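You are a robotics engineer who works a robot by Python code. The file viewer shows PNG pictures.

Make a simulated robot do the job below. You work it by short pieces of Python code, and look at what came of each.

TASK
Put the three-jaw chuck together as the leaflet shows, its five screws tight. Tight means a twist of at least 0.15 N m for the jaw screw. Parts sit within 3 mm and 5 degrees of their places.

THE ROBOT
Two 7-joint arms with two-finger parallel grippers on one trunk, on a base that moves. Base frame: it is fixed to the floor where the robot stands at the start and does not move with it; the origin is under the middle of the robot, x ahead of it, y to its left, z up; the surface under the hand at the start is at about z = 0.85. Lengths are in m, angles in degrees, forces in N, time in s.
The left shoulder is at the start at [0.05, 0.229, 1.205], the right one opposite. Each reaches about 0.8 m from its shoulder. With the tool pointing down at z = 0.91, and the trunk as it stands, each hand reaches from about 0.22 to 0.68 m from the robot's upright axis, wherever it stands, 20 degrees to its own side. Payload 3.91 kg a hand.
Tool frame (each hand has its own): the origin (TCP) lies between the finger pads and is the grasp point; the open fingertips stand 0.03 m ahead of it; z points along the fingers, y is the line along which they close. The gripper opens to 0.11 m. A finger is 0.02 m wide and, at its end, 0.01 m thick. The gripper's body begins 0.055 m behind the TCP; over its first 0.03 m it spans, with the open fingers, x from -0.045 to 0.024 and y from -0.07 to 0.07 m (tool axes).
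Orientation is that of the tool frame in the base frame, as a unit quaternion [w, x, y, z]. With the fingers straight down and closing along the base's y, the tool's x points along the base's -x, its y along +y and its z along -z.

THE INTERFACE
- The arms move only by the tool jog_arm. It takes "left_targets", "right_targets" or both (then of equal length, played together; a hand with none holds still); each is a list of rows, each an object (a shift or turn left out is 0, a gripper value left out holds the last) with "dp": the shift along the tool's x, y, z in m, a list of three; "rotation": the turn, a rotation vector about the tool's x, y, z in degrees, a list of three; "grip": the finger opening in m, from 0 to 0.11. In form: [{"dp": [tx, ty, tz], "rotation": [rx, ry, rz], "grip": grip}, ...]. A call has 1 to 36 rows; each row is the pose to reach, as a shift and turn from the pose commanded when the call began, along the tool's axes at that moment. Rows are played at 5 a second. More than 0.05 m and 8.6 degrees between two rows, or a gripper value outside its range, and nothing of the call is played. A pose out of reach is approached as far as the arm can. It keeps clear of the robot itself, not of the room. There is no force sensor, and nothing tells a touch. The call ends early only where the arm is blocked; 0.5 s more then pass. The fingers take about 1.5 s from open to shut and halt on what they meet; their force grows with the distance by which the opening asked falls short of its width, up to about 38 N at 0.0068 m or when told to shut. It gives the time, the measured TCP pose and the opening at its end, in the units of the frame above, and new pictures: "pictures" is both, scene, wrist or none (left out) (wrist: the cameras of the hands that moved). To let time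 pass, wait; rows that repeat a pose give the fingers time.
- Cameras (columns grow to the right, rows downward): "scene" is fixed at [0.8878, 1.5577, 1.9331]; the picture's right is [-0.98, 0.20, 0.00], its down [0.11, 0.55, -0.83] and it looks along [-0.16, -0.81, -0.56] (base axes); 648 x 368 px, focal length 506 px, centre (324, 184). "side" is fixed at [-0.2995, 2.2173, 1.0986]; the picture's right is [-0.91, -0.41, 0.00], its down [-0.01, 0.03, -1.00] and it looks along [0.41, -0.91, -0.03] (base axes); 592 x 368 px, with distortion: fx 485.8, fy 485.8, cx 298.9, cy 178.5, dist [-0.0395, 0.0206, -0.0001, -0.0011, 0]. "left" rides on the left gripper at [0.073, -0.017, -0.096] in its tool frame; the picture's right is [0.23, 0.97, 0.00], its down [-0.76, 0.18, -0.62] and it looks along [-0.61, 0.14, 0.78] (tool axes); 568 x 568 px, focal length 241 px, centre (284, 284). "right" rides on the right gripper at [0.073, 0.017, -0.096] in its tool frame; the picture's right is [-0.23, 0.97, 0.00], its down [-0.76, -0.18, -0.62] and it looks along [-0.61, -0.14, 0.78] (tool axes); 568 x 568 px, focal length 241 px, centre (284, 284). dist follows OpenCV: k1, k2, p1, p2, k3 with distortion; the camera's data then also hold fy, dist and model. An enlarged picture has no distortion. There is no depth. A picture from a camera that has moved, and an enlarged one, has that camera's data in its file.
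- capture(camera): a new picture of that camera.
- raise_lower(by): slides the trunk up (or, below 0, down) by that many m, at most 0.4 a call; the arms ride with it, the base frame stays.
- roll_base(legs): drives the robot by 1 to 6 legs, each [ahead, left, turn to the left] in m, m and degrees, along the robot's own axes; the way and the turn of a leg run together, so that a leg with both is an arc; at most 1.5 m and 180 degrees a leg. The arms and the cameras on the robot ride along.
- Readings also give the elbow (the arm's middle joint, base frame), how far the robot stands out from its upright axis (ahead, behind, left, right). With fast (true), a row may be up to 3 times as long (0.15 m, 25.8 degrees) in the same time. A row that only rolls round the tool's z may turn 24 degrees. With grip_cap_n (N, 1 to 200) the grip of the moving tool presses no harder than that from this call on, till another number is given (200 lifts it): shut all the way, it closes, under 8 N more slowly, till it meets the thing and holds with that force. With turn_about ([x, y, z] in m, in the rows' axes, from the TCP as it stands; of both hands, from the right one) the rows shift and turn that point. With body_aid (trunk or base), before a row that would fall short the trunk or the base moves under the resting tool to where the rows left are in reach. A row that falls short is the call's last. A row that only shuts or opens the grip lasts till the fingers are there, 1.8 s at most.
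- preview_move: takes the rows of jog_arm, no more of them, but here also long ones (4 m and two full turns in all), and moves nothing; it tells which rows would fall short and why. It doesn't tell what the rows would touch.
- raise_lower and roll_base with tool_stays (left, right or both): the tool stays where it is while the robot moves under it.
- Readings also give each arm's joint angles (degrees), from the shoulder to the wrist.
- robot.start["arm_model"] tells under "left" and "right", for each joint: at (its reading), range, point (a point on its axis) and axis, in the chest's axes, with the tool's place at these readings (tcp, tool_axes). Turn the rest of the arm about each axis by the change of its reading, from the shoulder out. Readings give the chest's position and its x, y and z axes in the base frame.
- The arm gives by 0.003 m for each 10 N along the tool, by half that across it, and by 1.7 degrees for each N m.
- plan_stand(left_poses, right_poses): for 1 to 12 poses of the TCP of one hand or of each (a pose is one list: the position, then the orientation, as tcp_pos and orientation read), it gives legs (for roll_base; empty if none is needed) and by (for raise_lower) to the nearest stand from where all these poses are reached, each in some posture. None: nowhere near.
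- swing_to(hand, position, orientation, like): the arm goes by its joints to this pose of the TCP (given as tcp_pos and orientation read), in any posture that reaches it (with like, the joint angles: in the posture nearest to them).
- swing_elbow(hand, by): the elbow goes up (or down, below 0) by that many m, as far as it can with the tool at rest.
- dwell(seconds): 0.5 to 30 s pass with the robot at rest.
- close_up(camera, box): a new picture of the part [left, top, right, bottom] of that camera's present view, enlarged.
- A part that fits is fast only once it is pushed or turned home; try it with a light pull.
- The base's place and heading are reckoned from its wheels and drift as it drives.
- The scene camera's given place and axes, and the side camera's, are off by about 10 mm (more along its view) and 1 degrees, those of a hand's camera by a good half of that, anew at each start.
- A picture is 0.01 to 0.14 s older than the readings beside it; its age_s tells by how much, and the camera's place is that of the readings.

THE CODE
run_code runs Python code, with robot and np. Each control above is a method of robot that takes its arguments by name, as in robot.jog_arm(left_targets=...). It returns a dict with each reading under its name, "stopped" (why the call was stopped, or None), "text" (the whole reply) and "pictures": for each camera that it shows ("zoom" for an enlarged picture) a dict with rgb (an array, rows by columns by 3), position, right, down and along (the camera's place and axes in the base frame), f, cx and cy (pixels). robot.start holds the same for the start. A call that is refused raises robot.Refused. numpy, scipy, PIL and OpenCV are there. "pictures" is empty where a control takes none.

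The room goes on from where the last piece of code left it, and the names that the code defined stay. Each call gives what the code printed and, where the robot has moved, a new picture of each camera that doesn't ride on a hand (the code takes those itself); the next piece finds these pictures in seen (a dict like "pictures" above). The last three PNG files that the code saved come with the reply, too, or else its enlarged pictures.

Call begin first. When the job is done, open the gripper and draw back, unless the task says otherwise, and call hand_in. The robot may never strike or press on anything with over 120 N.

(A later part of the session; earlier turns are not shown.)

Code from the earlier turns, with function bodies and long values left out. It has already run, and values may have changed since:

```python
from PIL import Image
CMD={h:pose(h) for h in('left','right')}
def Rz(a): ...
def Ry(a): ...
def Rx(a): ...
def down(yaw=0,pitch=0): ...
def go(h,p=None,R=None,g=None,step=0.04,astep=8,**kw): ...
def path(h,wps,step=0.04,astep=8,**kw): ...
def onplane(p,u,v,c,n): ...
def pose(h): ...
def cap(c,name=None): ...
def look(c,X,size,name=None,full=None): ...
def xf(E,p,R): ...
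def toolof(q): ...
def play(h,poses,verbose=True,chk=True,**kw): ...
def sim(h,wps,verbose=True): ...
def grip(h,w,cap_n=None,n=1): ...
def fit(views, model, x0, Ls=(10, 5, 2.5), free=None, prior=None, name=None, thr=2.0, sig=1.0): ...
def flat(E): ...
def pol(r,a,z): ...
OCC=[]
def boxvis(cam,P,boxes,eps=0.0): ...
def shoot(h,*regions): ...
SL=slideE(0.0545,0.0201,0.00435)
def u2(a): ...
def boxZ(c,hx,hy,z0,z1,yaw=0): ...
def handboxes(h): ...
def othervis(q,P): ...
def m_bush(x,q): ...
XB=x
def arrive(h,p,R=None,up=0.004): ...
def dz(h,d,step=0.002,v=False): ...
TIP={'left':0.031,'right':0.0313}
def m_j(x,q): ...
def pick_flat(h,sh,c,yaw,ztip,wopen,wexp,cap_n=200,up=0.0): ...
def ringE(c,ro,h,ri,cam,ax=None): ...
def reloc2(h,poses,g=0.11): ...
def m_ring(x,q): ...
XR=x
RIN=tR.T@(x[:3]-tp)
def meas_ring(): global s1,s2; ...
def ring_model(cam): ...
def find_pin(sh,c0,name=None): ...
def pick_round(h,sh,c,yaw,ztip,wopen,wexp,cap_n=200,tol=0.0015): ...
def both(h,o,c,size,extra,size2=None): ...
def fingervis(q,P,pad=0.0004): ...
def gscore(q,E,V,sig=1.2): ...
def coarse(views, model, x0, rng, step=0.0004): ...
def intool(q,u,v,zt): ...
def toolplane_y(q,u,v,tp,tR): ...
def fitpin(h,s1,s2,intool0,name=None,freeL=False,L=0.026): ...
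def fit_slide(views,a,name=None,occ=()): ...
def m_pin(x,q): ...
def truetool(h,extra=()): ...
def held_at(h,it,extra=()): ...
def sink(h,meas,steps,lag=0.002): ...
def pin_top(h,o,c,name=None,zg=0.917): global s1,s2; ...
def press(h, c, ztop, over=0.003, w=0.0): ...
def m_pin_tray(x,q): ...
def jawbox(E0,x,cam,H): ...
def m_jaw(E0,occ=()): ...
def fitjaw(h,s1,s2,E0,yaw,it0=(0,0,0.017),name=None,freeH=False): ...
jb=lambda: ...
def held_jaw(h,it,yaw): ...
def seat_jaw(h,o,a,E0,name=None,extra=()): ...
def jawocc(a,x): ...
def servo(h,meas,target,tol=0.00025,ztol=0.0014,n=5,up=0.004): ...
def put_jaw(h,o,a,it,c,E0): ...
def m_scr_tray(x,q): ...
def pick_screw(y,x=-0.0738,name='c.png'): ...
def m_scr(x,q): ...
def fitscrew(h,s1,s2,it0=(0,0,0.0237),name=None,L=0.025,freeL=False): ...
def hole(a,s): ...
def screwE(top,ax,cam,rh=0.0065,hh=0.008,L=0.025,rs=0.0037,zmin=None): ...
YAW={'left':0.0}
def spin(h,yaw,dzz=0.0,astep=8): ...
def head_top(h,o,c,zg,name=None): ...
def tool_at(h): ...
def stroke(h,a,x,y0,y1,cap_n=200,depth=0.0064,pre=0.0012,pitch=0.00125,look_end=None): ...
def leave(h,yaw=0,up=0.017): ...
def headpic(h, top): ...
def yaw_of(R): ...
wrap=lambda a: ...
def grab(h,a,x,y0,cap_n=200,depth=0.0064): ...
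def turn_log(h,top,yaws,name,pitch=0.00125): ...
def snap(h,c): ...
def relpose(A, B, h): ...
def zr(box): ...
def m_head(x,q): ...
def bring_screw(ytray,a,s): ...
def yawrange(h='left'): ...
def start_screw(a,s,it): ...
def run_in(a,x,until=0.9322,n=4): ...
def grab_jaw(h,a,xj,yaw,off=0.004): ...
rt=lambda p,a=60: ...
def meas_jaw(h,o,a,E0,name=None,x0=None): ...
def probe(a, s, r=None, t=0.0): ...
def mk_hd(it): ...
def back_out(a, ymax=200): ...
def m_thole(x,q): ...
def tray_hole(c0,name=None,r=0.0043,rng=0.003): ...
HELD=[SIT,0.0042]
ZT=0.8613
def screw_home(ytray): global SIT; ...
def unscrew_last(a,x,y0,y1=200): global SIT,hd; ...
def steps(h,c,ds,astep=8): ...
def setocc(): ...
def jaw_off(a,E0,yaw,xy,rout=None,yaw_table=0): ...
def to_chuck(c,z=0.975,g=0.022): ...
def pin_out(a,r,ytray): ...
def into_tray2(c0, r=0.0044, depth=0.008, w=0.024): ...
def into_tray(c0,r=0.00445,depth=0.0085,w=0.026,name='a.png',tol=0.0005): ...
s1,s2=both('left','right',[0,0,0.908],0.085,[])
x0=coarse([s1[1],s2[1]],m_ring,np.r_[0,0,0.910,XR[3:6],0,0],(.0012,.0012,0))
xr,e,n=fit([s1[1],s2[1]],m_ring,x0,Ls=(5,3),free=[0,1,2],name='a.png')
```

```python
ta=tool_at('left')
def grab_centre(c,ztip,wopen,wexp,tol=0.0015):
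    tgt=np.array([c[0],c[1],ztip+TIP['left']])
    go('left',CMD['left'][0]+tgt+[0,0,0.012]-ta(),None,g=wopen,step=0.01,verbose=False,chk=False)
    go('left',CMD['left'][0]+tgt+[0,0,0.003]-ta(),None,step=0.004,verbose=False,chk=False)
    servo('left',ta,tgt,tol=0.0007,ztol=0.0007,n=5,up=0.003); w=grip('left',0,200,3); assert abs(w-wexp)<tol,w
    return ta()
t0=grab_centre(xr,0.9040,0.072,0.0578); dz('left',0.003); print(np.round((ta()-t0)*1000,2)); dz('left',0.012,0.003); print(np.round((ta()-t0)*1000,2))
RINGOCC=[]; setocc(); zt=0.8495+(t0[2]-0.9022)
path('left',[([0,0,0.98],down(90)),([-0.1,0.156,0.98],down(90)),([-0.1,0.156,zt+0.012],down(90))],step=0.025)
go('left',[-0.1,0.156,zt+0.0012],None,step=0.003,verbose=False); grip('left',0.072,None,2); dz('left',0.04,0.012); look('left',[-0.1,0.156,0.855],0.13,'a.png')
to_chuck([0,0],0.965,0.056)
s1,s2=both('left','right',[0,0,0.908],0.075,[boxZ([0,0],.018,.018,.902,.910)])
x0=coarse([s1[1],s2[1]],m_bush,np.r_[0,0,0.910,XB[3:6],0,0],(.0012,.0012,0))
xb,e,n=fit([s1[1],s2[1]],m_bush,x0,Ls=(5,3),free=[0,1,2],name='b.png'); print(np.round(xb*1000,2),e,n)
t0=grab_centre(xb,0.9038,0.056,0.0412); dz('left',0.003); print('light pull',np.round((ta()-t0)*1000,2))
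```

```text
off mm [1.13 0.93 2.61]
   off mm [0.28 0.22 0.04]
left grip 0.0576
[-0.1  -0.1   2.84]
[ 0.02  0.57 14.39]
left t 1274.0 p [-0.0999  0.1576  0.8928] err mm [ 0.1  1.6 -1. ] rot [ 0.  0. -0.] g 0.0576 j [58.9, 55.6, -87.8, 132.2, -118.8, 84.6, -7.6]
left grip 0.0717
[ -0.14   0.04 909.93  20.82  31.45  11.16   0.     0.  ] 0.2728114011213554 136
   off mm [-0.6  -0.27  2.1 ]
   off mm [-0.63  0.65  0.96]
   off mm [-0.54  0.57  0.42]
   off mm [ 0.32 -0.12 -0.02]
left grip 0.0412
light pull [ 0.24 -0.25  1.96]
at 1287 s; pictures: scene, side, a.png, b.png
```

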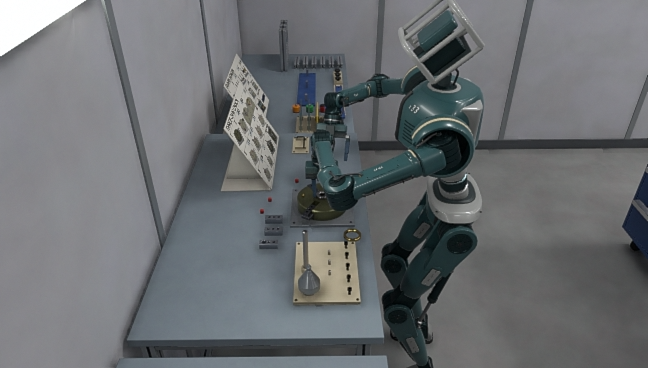

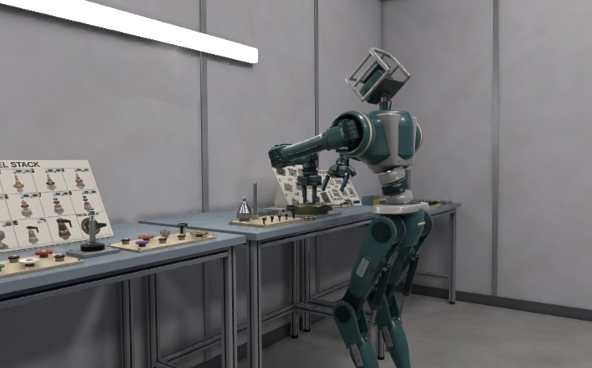

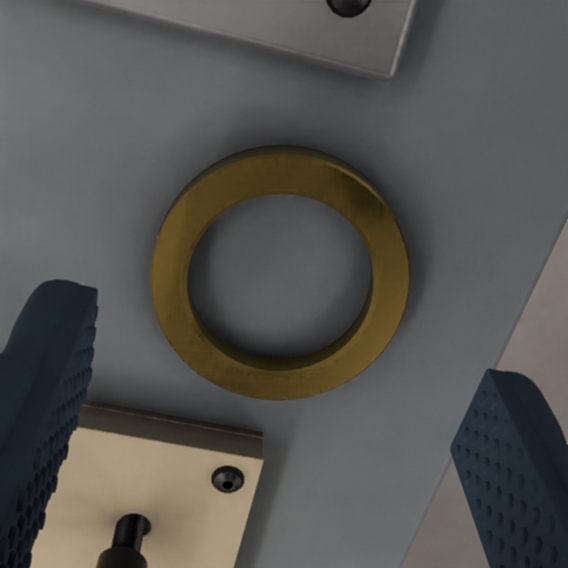

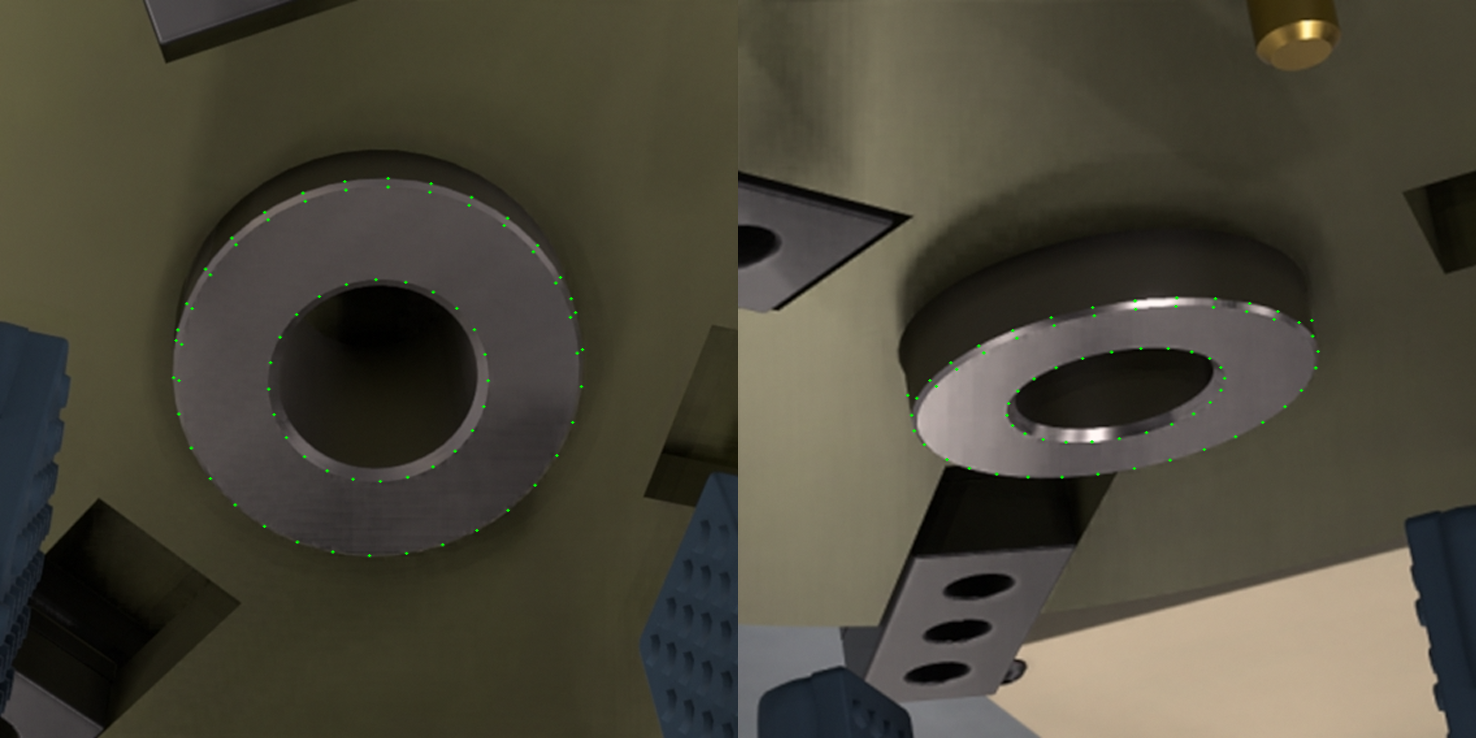

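```python
BUSHBOX=[boxZ([0,0],.021,.021,.902,.95)]
tb=lambda: truetool('left',BUSHBOX)[0]
c0=CMD['left'][0][2]-0.003
for k in range(6):
    dz('left',0.0045); t=tb(); lag=(CMD['left'][0][2]-c0)-(t[2]-t0[2]); print(np.round((t-t0)*1000,2),'lag',round(lag*1000,2)); assert lag<0.003
dz('left',0.02,0.005); look('right',[0,0,0.935],0.1,'a.png')
zt=0.8495+(t0[2]-0.9099)+0.0318; print(zt)
wp=[([0.0,0.0,1.02],down(90)),([0.1,0.1,1.02],down(30)),([0.175,0.2,1.01],down(0)),([0.175,0.285,1.0],down(0)),([0.175,0.285,zt+0.012],down(0))]
print(sim('left',wp)); path('left',wp,step=0.025); YAW['left']=0
go('left',[0.175,0.285,zt+0.0012],None,step=0.003,verbose=False); grip('left',0.056,None,2); dz('left',0.03,0.012); look('left',[0.175,0.285,0.87],0.12,'b.png');
```

```text
[ 0.11 -0.2   6.68] lag 0.82
[ 0.11  0.45 11.75] lag 0.25
[ 0.06  0.3  15.53] lag 0.97
[ 0.19  0.17 21.31] lag -0.31
[ 0.42  0.13 25.09] lag 0.41
[-0.36  0.28 30.81] lag -0.81
0.9055320864853569
worst (0.04885518282050782, 'cam', 'rod', array([0.175, 0.285, 0.918])) end j [  74.   44.  -82.   67.  -99.   82. -153.] elbow [-0.0976  0.4041  1.1511]
(0.04885518282050782, 'cam', 'rod', array([0.175, 0.285, 0.918]))
left t 1298.8 p [0.1762 0.2832 0.9167] err mm [ 1.2 -1.8 -0.8] rot [-0.1 -0.1 -0. ] g 0.0412 j [73.7, 44.3, -81.9, 67.1, -99.5, 82.3, -152.7]
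left grip 0.0561
at 1302 s; pictures: scene, side, a.png, b.png
```

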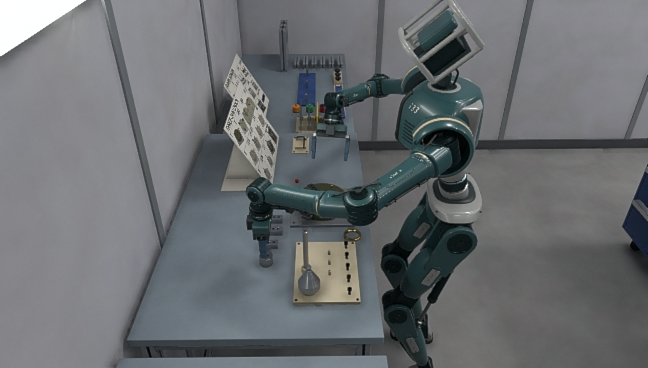

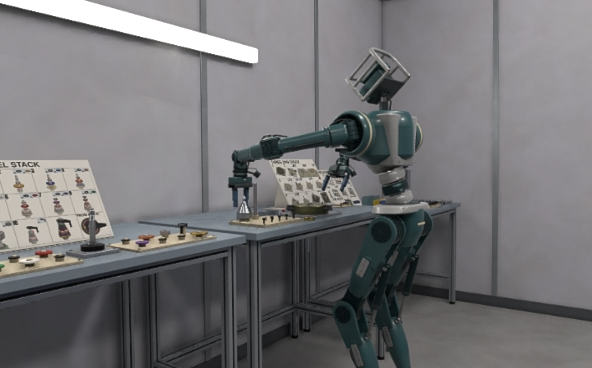

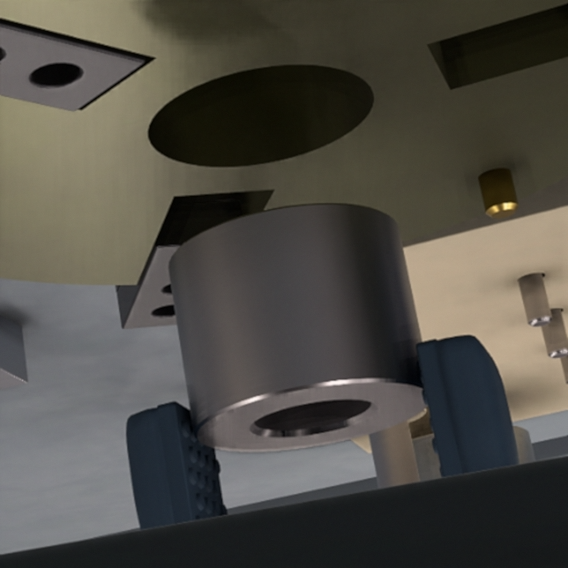

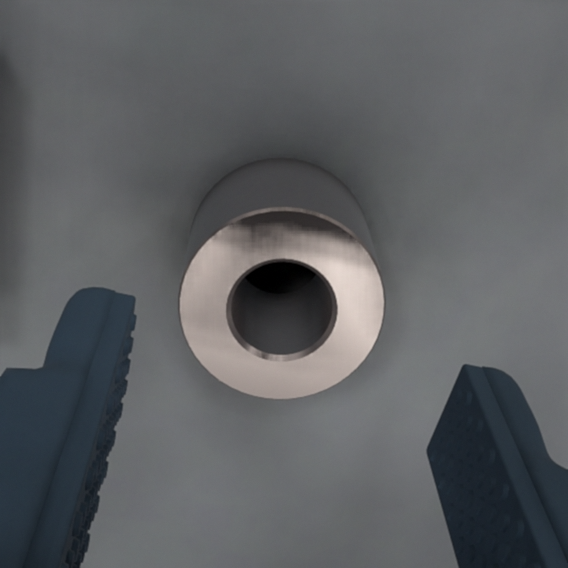

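```python
def slidebox(c,a): return (np.array([c[0],c[1],c[2]-0.012]),[0.028,0.0105,0.0125],Rz(a))
def meas_slide(a,c,name=None,rng=(.0028,.0028,.0012),h='left',o='right',tilt=False):
    s1,s2=both(h,o,c,0.085,[(np.array([c[0],c[1],c[2]-0.012]),[0.03,0.019,0.0125],Rz(a))] if np.hypot(*c[:2])>0.07 else [])
    def m(x,q):
        E=xf(SL,x[:3],Rz(a+x[3])@Ry(x[4])@Rx(x[5])); return E,othervis(q,E[:,:3])&boxvis(q['position'],E[:,:3],list(OCC)+[boxZ([0,0],0.001,0.001,0.85,0.851)])
    x0=coarse([s1[1],s2[1]],m,np.r_[c,0,0,0],rng)
    x,e,n=fit([s1[1],s2[1]],m,x0,Ls=(6,3),free=[0,1,2,3]+([4,5] if tilt else []),prior=np.array([.001,.001,.001,1,1,1]),name=name,sig=1.5)
    print('   slide r,t,z',np.round(Rz(-a)@x[:3]*1000,2),np.round(x[3:],2),round(e,2),n); return x,(s1,s2)
def tt(h='left'):
    p,R=pose(h); c=p+R@[0.0165,0,0.0203]; return truetool(h,[(c-[0,0,0.012],[0.03,0.019,0.0125],Rz(YAW[h]))])
def grab_slide(a,x):
    spin('left',a+x[3],astep=20); tgt=x[:3]+0.0175*u2(a+x[3])+[0,0,-0.0100+TIP['left']]; ta=lambda: tt()[0]
    go('left',CMD['left'][0]+tgt+[0,0,0.016]-ta(),None,g=0.032,step=0.012,verbose=False,chk=False)
    go('left',CMD['left'][0]+tgt+[0,0,0.003]-ta(),None,step=0.004,verbose=False,chk=False)
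    servo('left',ta,tgt,tol=0.0007,ztol=0.0008,n=5,up=0.003); w=grip('left',0,200,3); assert 0.0195<w<0.0212,w
    tp,tR=tt(); return tR.T@(x[:3]-tp)
def draw_out(a,it):
    ms=lambda: (lambda tp,tR: tp+tR@it)(*tt())
    p=ms(); r0=(Rz(-a)@p)[0]; print(rt(p,a))
    for r in np.linspace(r0,0.122,6)[1:]:
        go('left',CMD['left'][0]+(pol(r,a,0.9028)-p)*1.0,None,step=0.003,verbose=False,chk=False); p=ms(); print(rt(p,a))
    assert (Rz(-a)@p)[0]>0.1195
dz('left',0.05,0.02); path('left',[([0.17,0.18,1.01],down(0),0.032)],verbose=False)
to_chuck(pol(0.104,60,0),0.96,0.032); spin('left',60,astep=20)
go('right',pol(0.16,-100,0.99),down(-280,33),verbose=False)
x,ss=meas_slide(60,pol(0.087,60,0.9026),'a.png')
SLIT=grab_slide(60,x); print(SLIT); draw_out(60,SLIT)
dz('left',0.04,0.008); look('right',pose('left')[0]-[0,0,0.03],0.12,'b.png');
```

```text
slide r,t,z [ 86.67   0.14 902.7 ] [0.2 0.  0. ] 0.64 160
   off mm [0.82 0.69 2.95]
   off mm [0.18 0.04 0.62]
left grip 0.0203
[0.0178 0.     0.0209]
[ 86.66   0.14 902.7 ]
[ 93.92  -0.29 902.6 ]
[100.4   -0.23 902.58]
[108.41   0.59 902.78]
[114.37  -0.1  903.18]
[121.39   0.88 902.44]
at 1320 s; pictures: scene, side, a.png, b.png
```

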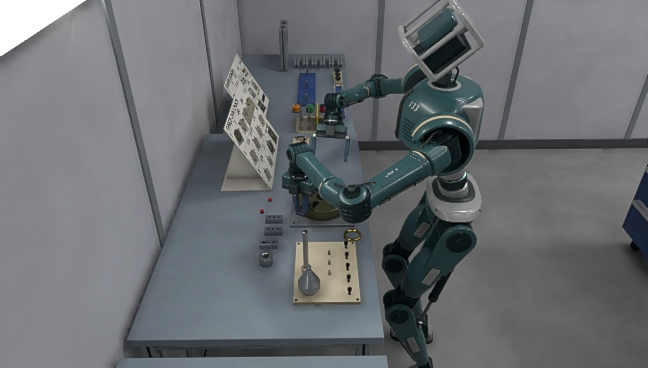

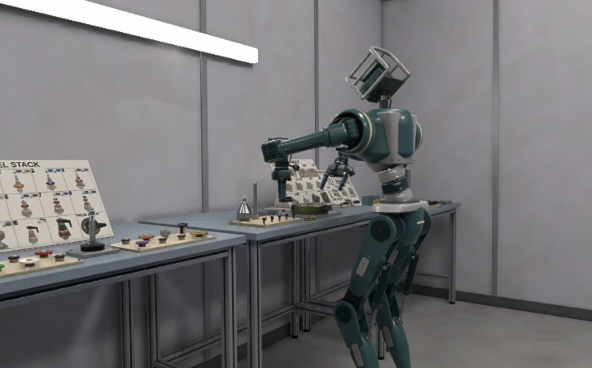

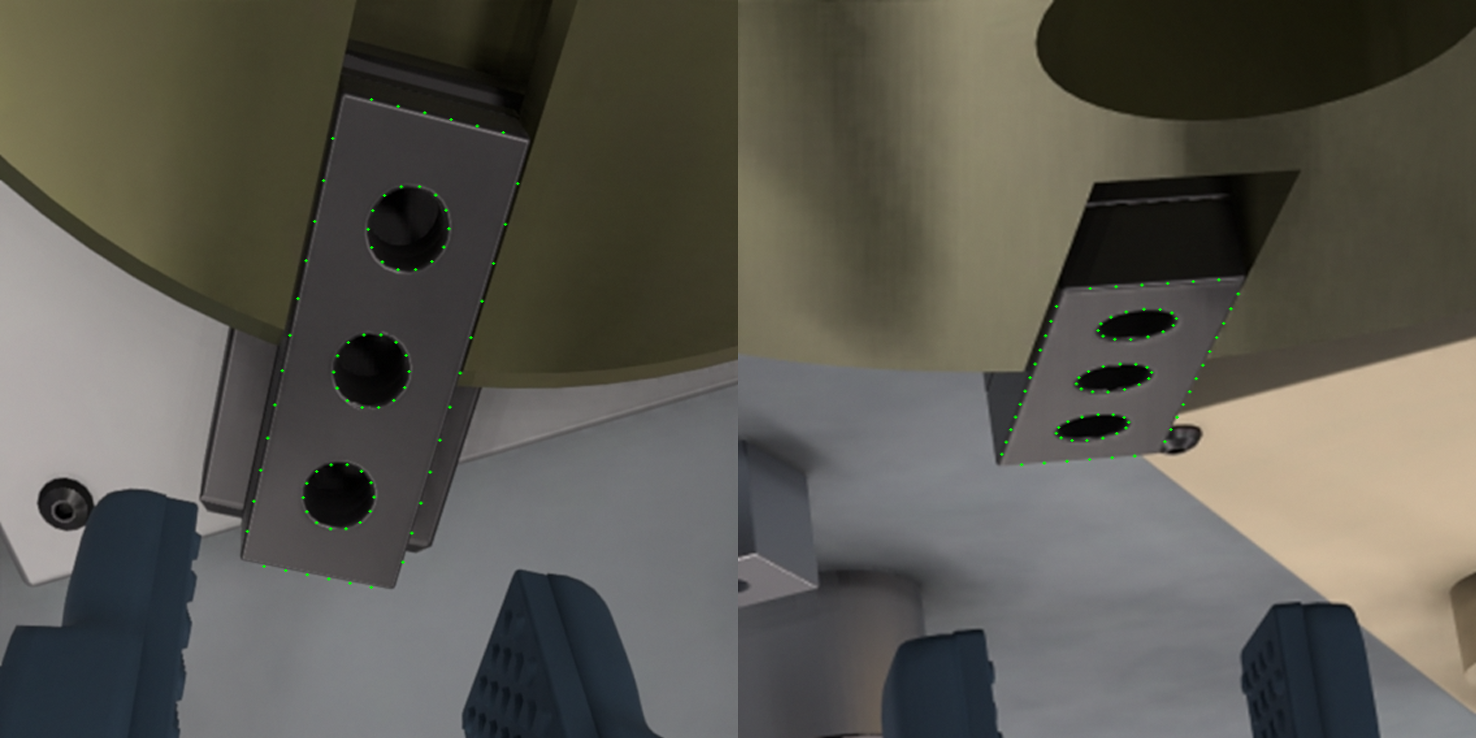

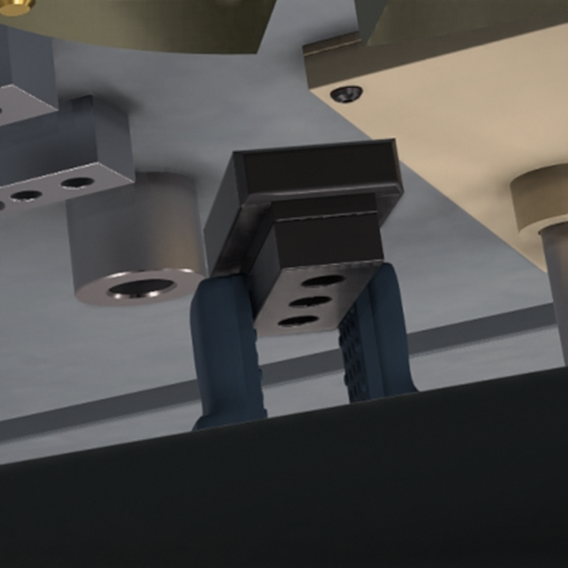

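```python
go('left',[-0.01,0.0,0.975],None,step=0.02,verbose=False); ims=[]; VS=[]
for y in(90,180,255):
    spin('left',y,astep=8); c=pose('left')[0]+pose('left')[1]@(SLIT+[0,0,0.012]); s1,s2=both('left','right',c,0.075,[]); VS.append((s1,s2)); ims.append(s2[1]['rgb'])
Image.fromarray((np.clip(np.hstack(ims)/160.,0,1)**0.7*255).astype(np.uint8)).save('a.png')
```

```text
at 1328 s; pictures: scene, side, a.png
```

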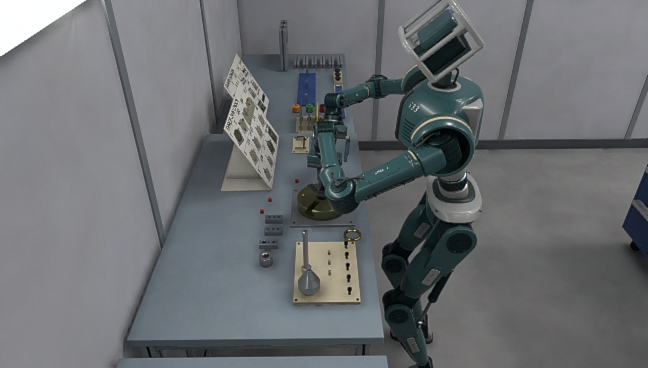

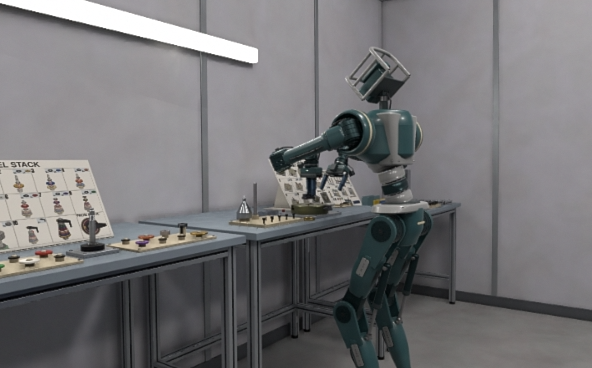

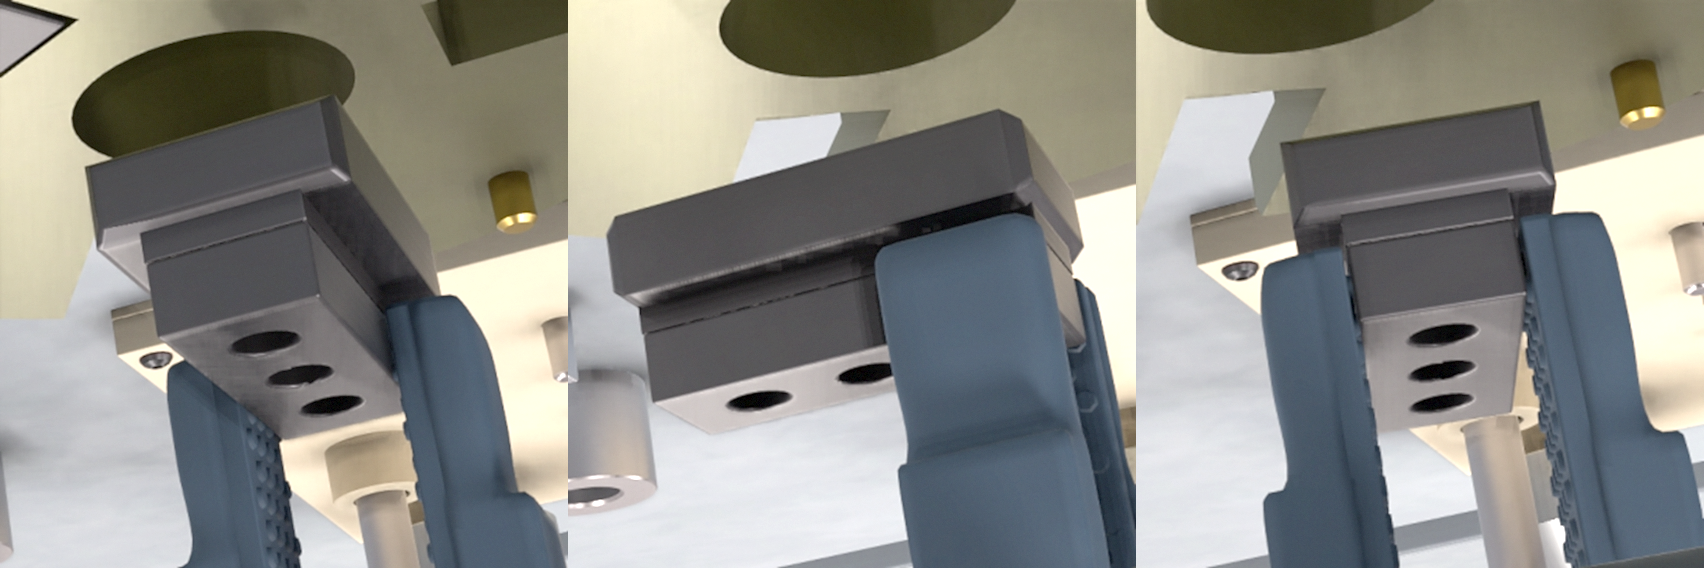

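```python
s1,s2=VS[0]; tp,tR=toolof(s1[0]); c=tp+tR@(SLIT+[0.0272,0,0])
for uv in((91,165),(325,98),(160,337),(318,297),(103,234),(330,168)): print(uv,np.round(tR.T@(onplane(s2[1],*uv,c,tR[:,0])-tp)*1000,1))
```

```text
(91, 165) [ 45.  -15.4  45.1]
(325, 98) [45.  14.8 45.1]
(160, 337) [45.  -9.9 20.9]
(318, 297) [45.   9.7 20.8]
(103, 234) [ 45.  -15.1  35.7]
(330, 168) [45.  13.9 36.1]
at 1328 s; pictures: none, as the robot has not moved
```

```python
spin('left',180); zt=0.8495+0.0451
wp=[([0.002,0.156,0.985],down(180)),([0.002,0.156,zt+0.012],down(180))]; print(sim('left',wp)); path('left',wp,step=0.025)
go('left',[0.002,0.156,zt+0.0012],None,step=0.003,verbose=False); grip('left',0.032,None,2); dz('left',0.04,0.012); look('left',[0.02,0.156,0.865],0.12,'c.png')
go('right',pol(0.185,-110,0.985),down(80,30),verbose=False)
to_chuck(pol(0.105,180,0),0.96,0.032)
x,ss=meas_slide(180,pol(0.0875,180,0.9026),'a.png')
SLIT=grab_slide(180,x); print(SLIT); draw_out(180,SLIT)
dz('left',0.06,0.01)
go('right',pol(0.16,-100,0.99),down(-280,33),verbose=False)
def before_slot(a,it,r=0.125):
    R=down(a); p=pol(r,a,0.9028)-R@it
    wp=[(p*[1,1,0]+[0,0,0.985],R),(p+[0,0,0.01],R)]; w=sim('left',wp); assert w[0]>0.02
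    path('left',wp,step=0.025,verbose=False); YAW['left']=a; go('left',p,R,step=0.004,verbose=False)
path('left',[(pol(0.13,120,0.985),down(120))],verbose=False); before_slot(60,SLIT)
ms=lambda: (lambda tp,tR: tp+tR@SLIT)(*tt())
x,ss=meas_slide(60,ms(),'b.png',rng=(.0012,.0012,.0012),tilt=True); tp,tR=toolof(ss[0][0]); print(np.round(tR.T@(x[:3]-tp)*1000,2),np.round(SLIT*1000,2))
```

```text
worst (0.046815285441791275, 'body', 'chuck', array([0.002, 0.156, 0.907])) end j [  64.   49.  -82.  113. -110.   86.   68.] elbow [-0.1267  0.426   1.1265]
(0.046815285441791275, 'body', 'chuck', array([0.002, 0.156, 0.907]))
left t 1333.3 p [0.0053 0.1566 0.9045] err mm [ 3.3  0.6 -2.1] rot [ 0.2 -0.1 -0.1] g 0.0203 j [65.1, 49.3, -82.9, 113.0, -109.6, 85.6, 68.1]
left grip 0.0323
   slide r,t,z [ 87.45  -0.42 902.64] [0.2 0.  0. ] 0.65 156
   off mm [ 0.1  -0.09  3.3 ]
   off mm [-0.12 -0.17 -0.35]
left grip 0.0201
[ 0.0176 -0.0002  0.0201]
[ 87.45  -0.41 902.65]
[ 94.29   0.24 902.61]
[102.43   0.12 902.4 ]
[107.77  -0.17 903.07]
[114.5    0.31 903.22]
[121.68  -0.01 903.15]
worst (0.0792351013982286, 'body', 'chuck', array([0.071, 0.124, 0.933])) end j [  77.   39.  -90.   97. -101.   83.  -57.] elbow [-0.0805  0.3803  1.1614]
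   slide r,t,z [124.44   0.42 902.79] [ 0.08  0.16 -1.16] 0.43 146
[17.72  0.06 20.02] [17.6  -0.19 20.1 ]
at 1358 s; pictures: scene, side, c.png, a.png, b.png
```

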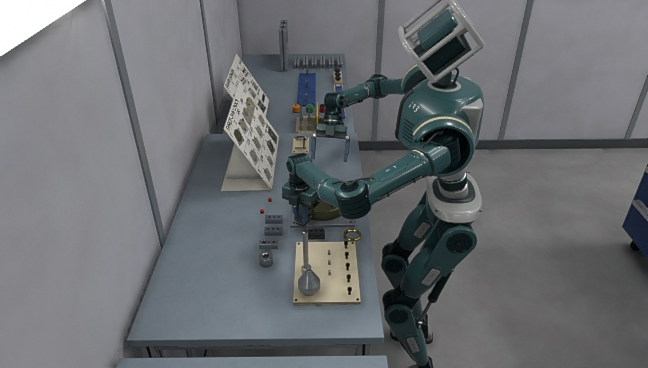

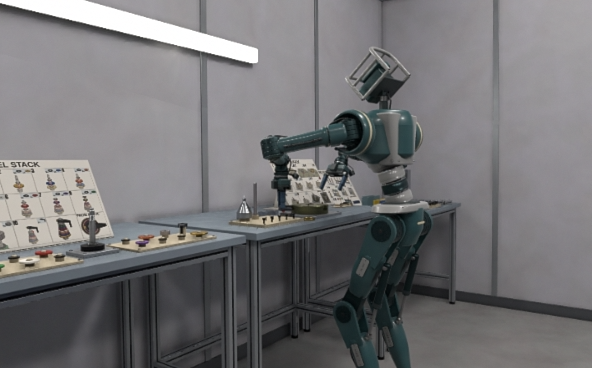

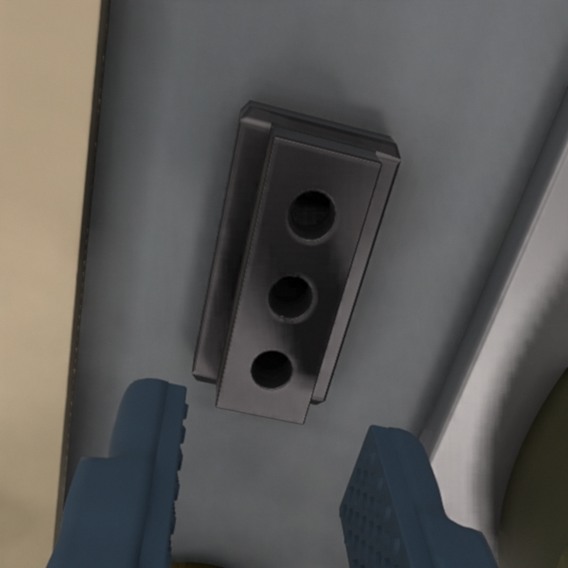

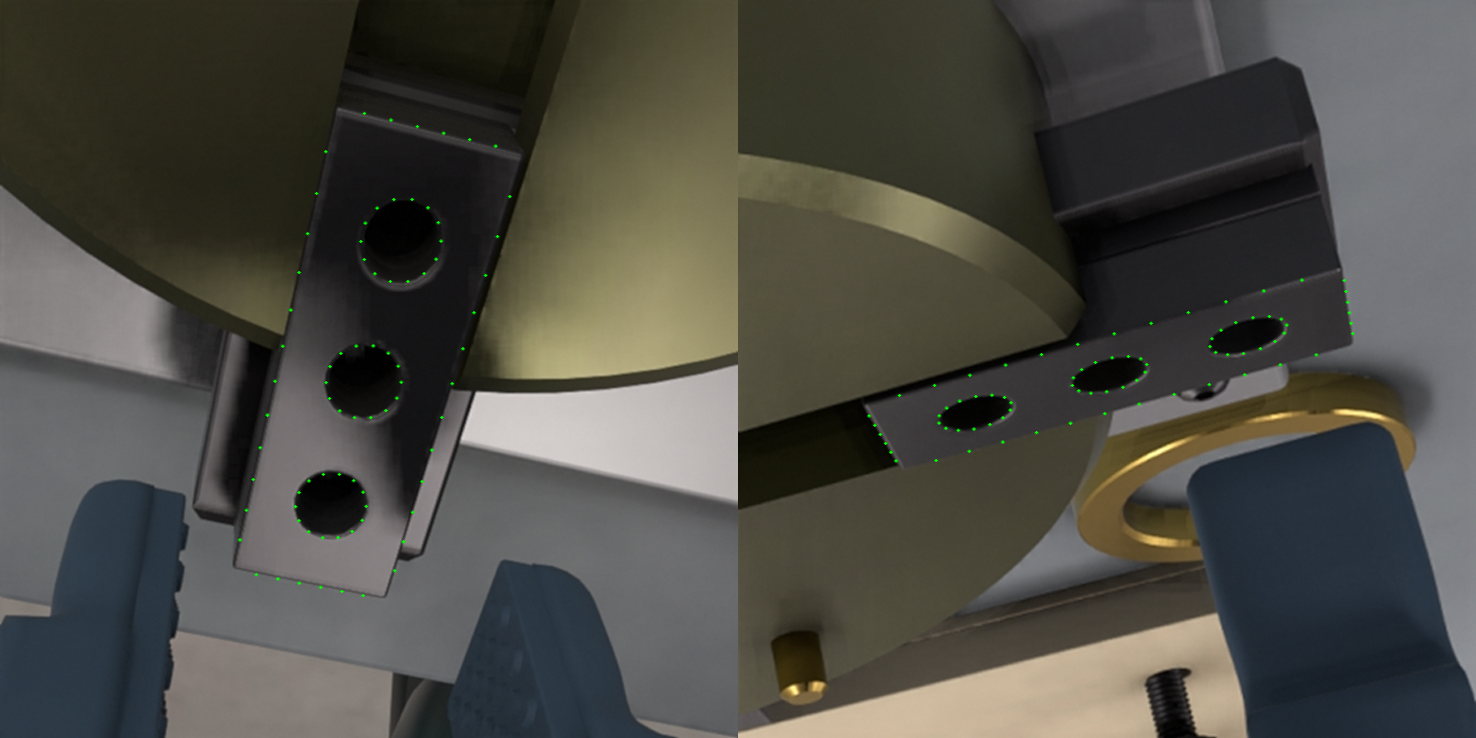

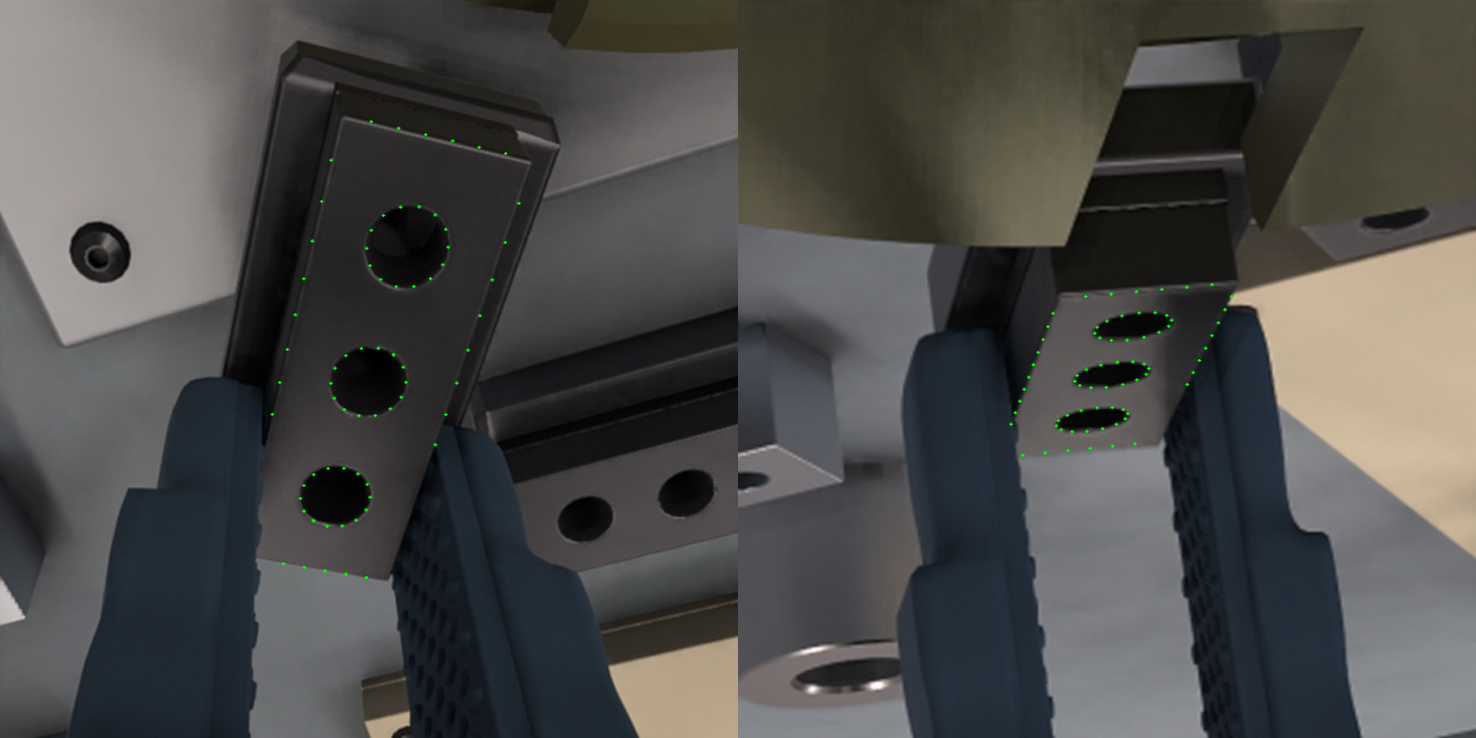

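```python
def feed(a,it):
    ms=lambda: (lambda tp,tR: tp+tR@it)(*tt())
    tgt=pol(0.1175,a,0.9032)
    for k in range(10):
        p=ms(); e=Rz(-a)@(tgt-p); print('   at',rt(p,a))
        if abs(e[0])<0.002 and abs(e[1])<0.0004 and abs(e[2])<0.00035: break
        g=np.where(abs(e)>0.0013,1,0.6); pc=CMD['left'][0]+Rz(a)@(e*g)
        play('left',[(pc+0.004*u2(a),CMD['left'][1],None)]*2+[(pc+0.002*u2(a),CMD['left'][1],None),(pc,CMD['left'][1],None)],verbose=False,chk=False)
    else: return False
    off=(Rz(-a)@(p-CMD['left'][0]))[0]
    for d in(0.003,0.002,0.002,0.004,0.007,0.008,0.008):
        go('left',CMD['left'][0]-d*u2(a),None,step=0.002,verbose=False,chk=False); p=ms(); lag=(Rz(-a)@(p-CMD['left'][0]))[0]-off; print('   in',rt(p,a),'lag',round(lag*1000,2))
        if lag>0.0018: go('left',CMD['left'][0]+0.005*u2(a),None,step=0.003,verbose=False,chk=False); return False
    return True
ok=feed(60,np.array([0.0177,-0.0001,0.02005])); print(ok); look('left',pol(0.085,60,0.9),0.1,'a.png');
```

```text
at [124.47   0.26 902.72]
   at [117.61  -0.47 903.34]
   at [116.37  -0.44 902.48]
   at [116.94   0.03 902.89]
   in [114.05   0.21 903.2 ] lag 0.11
   in [112.54   0.12 903.26] lag 0.6
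   in [110.47   0.4  902.72] lag 0.52
   in [106.28   0.43 902.91] lag 0.34
   in [ 99.36   0.3  902.9 ] lag 0.42
   in [ 91.51   0.21 903.19] lag 0.56
   in [ 83.13   0.12 903.06] lag 0.19
True
at 1368 s; pictures: scene, side, a.png
```

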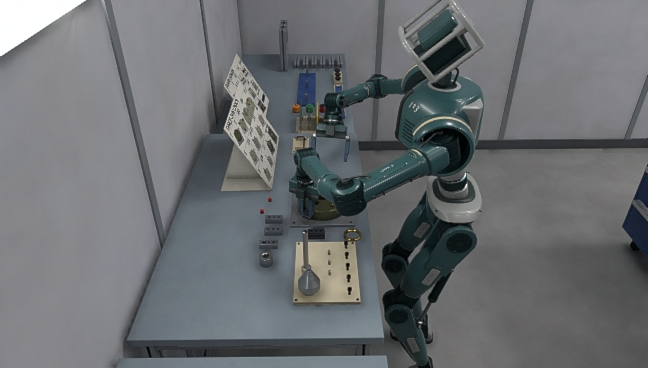

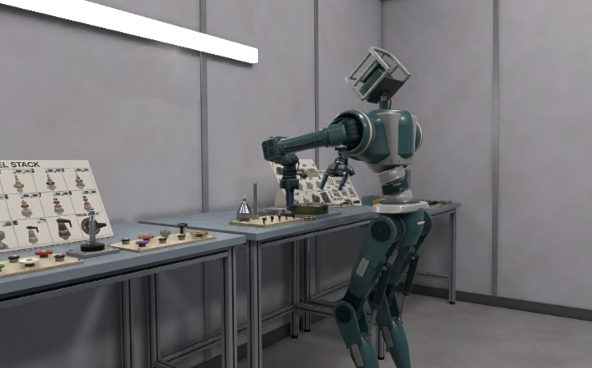

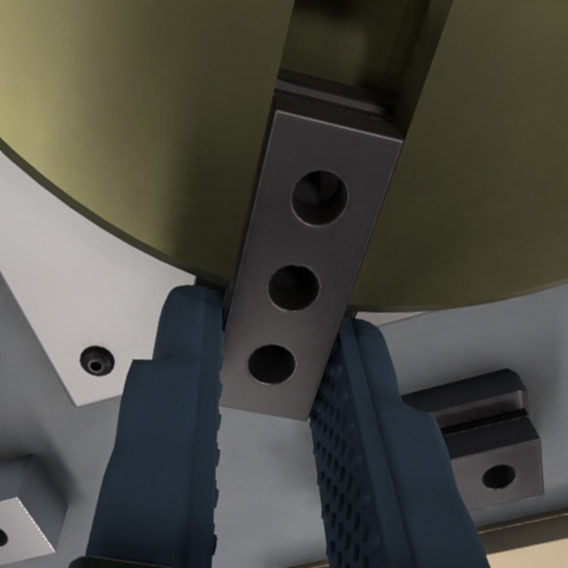

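```python
def push_in(a,over=0.0022,name='a.png'):
    ta=lambda: truetool('left')[0]
    grip('left',0.032,None,2); p=ta(); go('left',CMD['left'][0]+(pol(0.128,a,p[2]+0.001)-p),None,step=0.005,verbose=False,chk=False)
    grip('left',0.0,None,2); p=ta(); print('   tool',rt(p,a))
    go('left',CMD['left'][0]+(pol(0.104,a,0.8935+TIP['left'])-p),None,step=0.003,verbose=False,chk=False); p=ta(); print('   tool',rt(p,a))
    go('left',CMD['left'][0]-((Rz(-a)@p)[0]-0.0994+over)*u2(a),None,step=0.002,verbose=False,chk=False); print('   tool',rt(ta(),a))
    go('left',CMD['left'][0]+0.008*u2(a),None,step=0.004,verbose=False,chk=False); dz('left',0.03,0.01)
    go('left',CMD['left'][0]-0.012*u2(a),None,g=0.032,verbose=False,chk=False)
    return meas_slide(a,pol(0.0627,a,0.9026),name)[0]
SLD={60:push_in(60)}
```

```text
left grip 0.0324
left grip 0.0004
   tool [128.33   0.43 924.2 ]
   tool [104.43   0.46 924.23]
   tool [ 99.37  -0.21 924.4 ]
   slide r,t,z [ 62.58  -0.36 902.66] [0.05 0.   0.  ] 0.51 159
at 1377 s; pictures: scene, side, a.png
```

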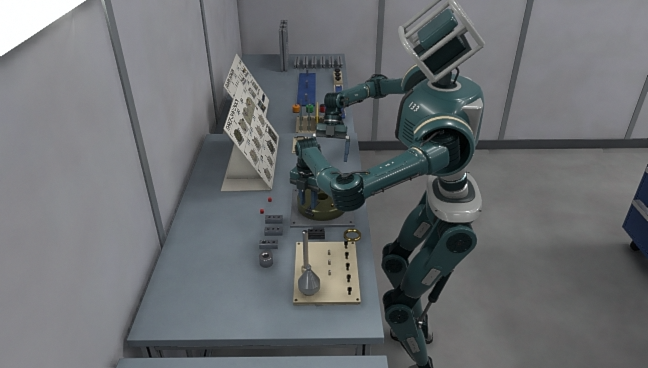

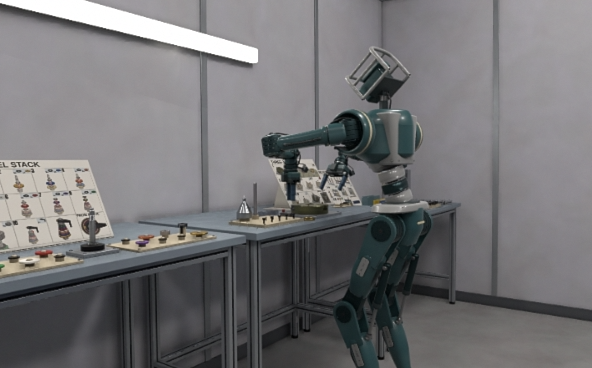

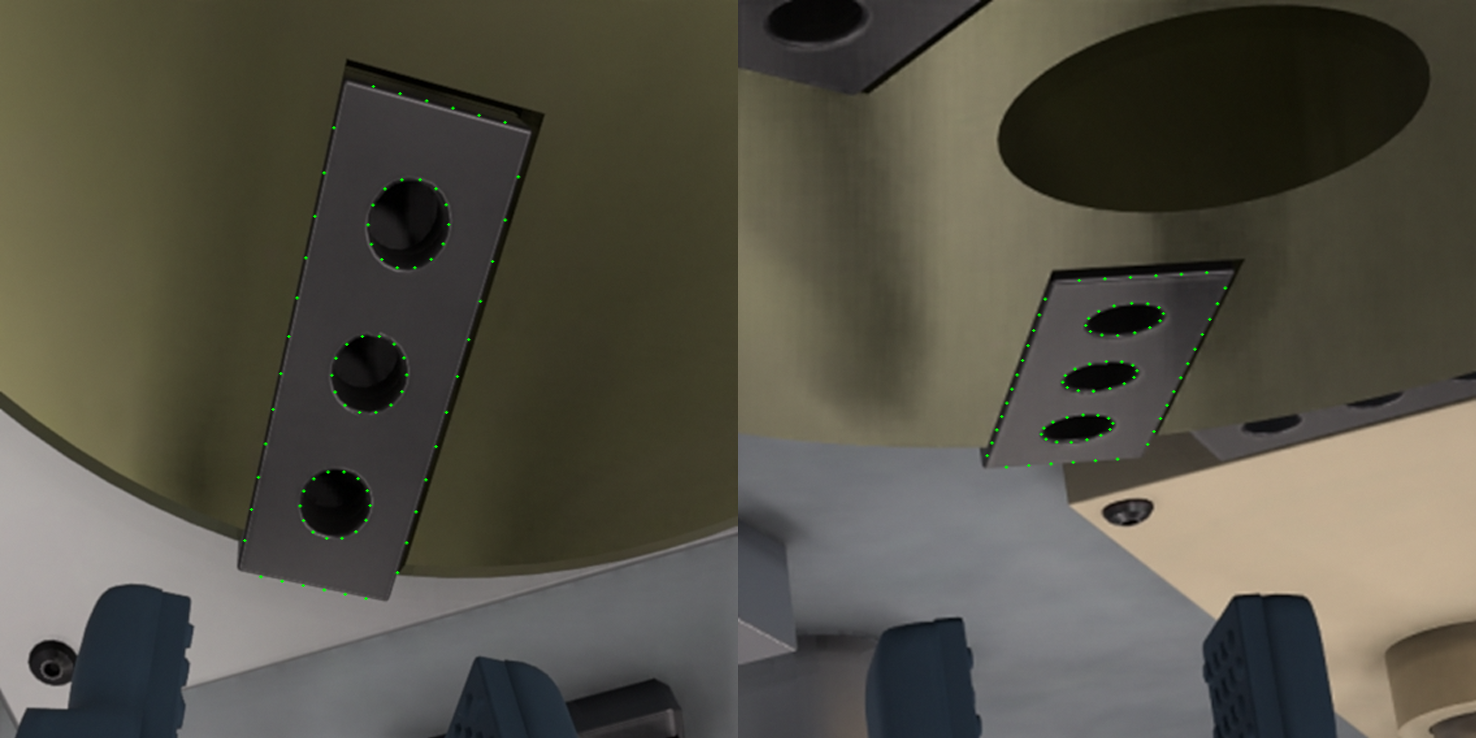

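```python
dz('left',0.03,0.015); path('left',[([0.003,0.156,0.98],down(150)),([0.003,0.156,0.935],down(180))],step=0.025,verbose=False); YAW['left']=180
sh=shoot('left',([0.021,0.156,0.8738],0.085)); q=sh[1]
x0=coarse([q],flat(SL),np.r_[0.021,0.156,0.8738,180],(.005,.004,0)); x,e,n=fit([q],flat(SL),x0,Ls=(6,3),free=[0,1,3],name='a.png'); print(x,e,n); assert n>60
pick_flat('left',sh,x[:2]+0.0175*u2(x[3])[:2],x[3],0.8738-0.0092,0.032,0.0203); YAW['left']=x[3]
dz('left',0.01,0.004); dz('left',0.075,0.025)
go('right',pol(0.185,-110,0.985),down(80,30),verbose=False)
path('left',[([-0.1,0.09,0.985],down(180))],verbose=False)
SLIT=np.array([0.0175,0,0.0203]); before_slot(180,SLIT,0.127)
ms=lambda: (lambda tp,tR: tp+tR@SLIT)(*tt())
x,ss=meas_slide(180,ms(),'b.png',rng=(.0024,.0012,.0024),tilt=True); tp,tR=toolof(ss[0][0]); SLIT=tR.T@(x[:3]-tp); print(np.round(SLIT*1000,2))
```

```text
[  0.0201   0.1558   0.8738 180.3705] 0.5014924502287792 78
left grip 0.0205
worst (0.08020846285677274, 'body', 'chuck', array([-0.145,  0.   ,  0.933])) end j [  70.   21.  -93.  127. -111.   93.  111.] elbow [-0.0539  0.2865  1.115 ]
   slide r,t,z [125.62   0.55 902.36] [-0.42  0.2   0.11] 0.5 111
[17.55  0.01 20.01]
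at 1391 s; pictures: scene, side, a.png, b.png
```

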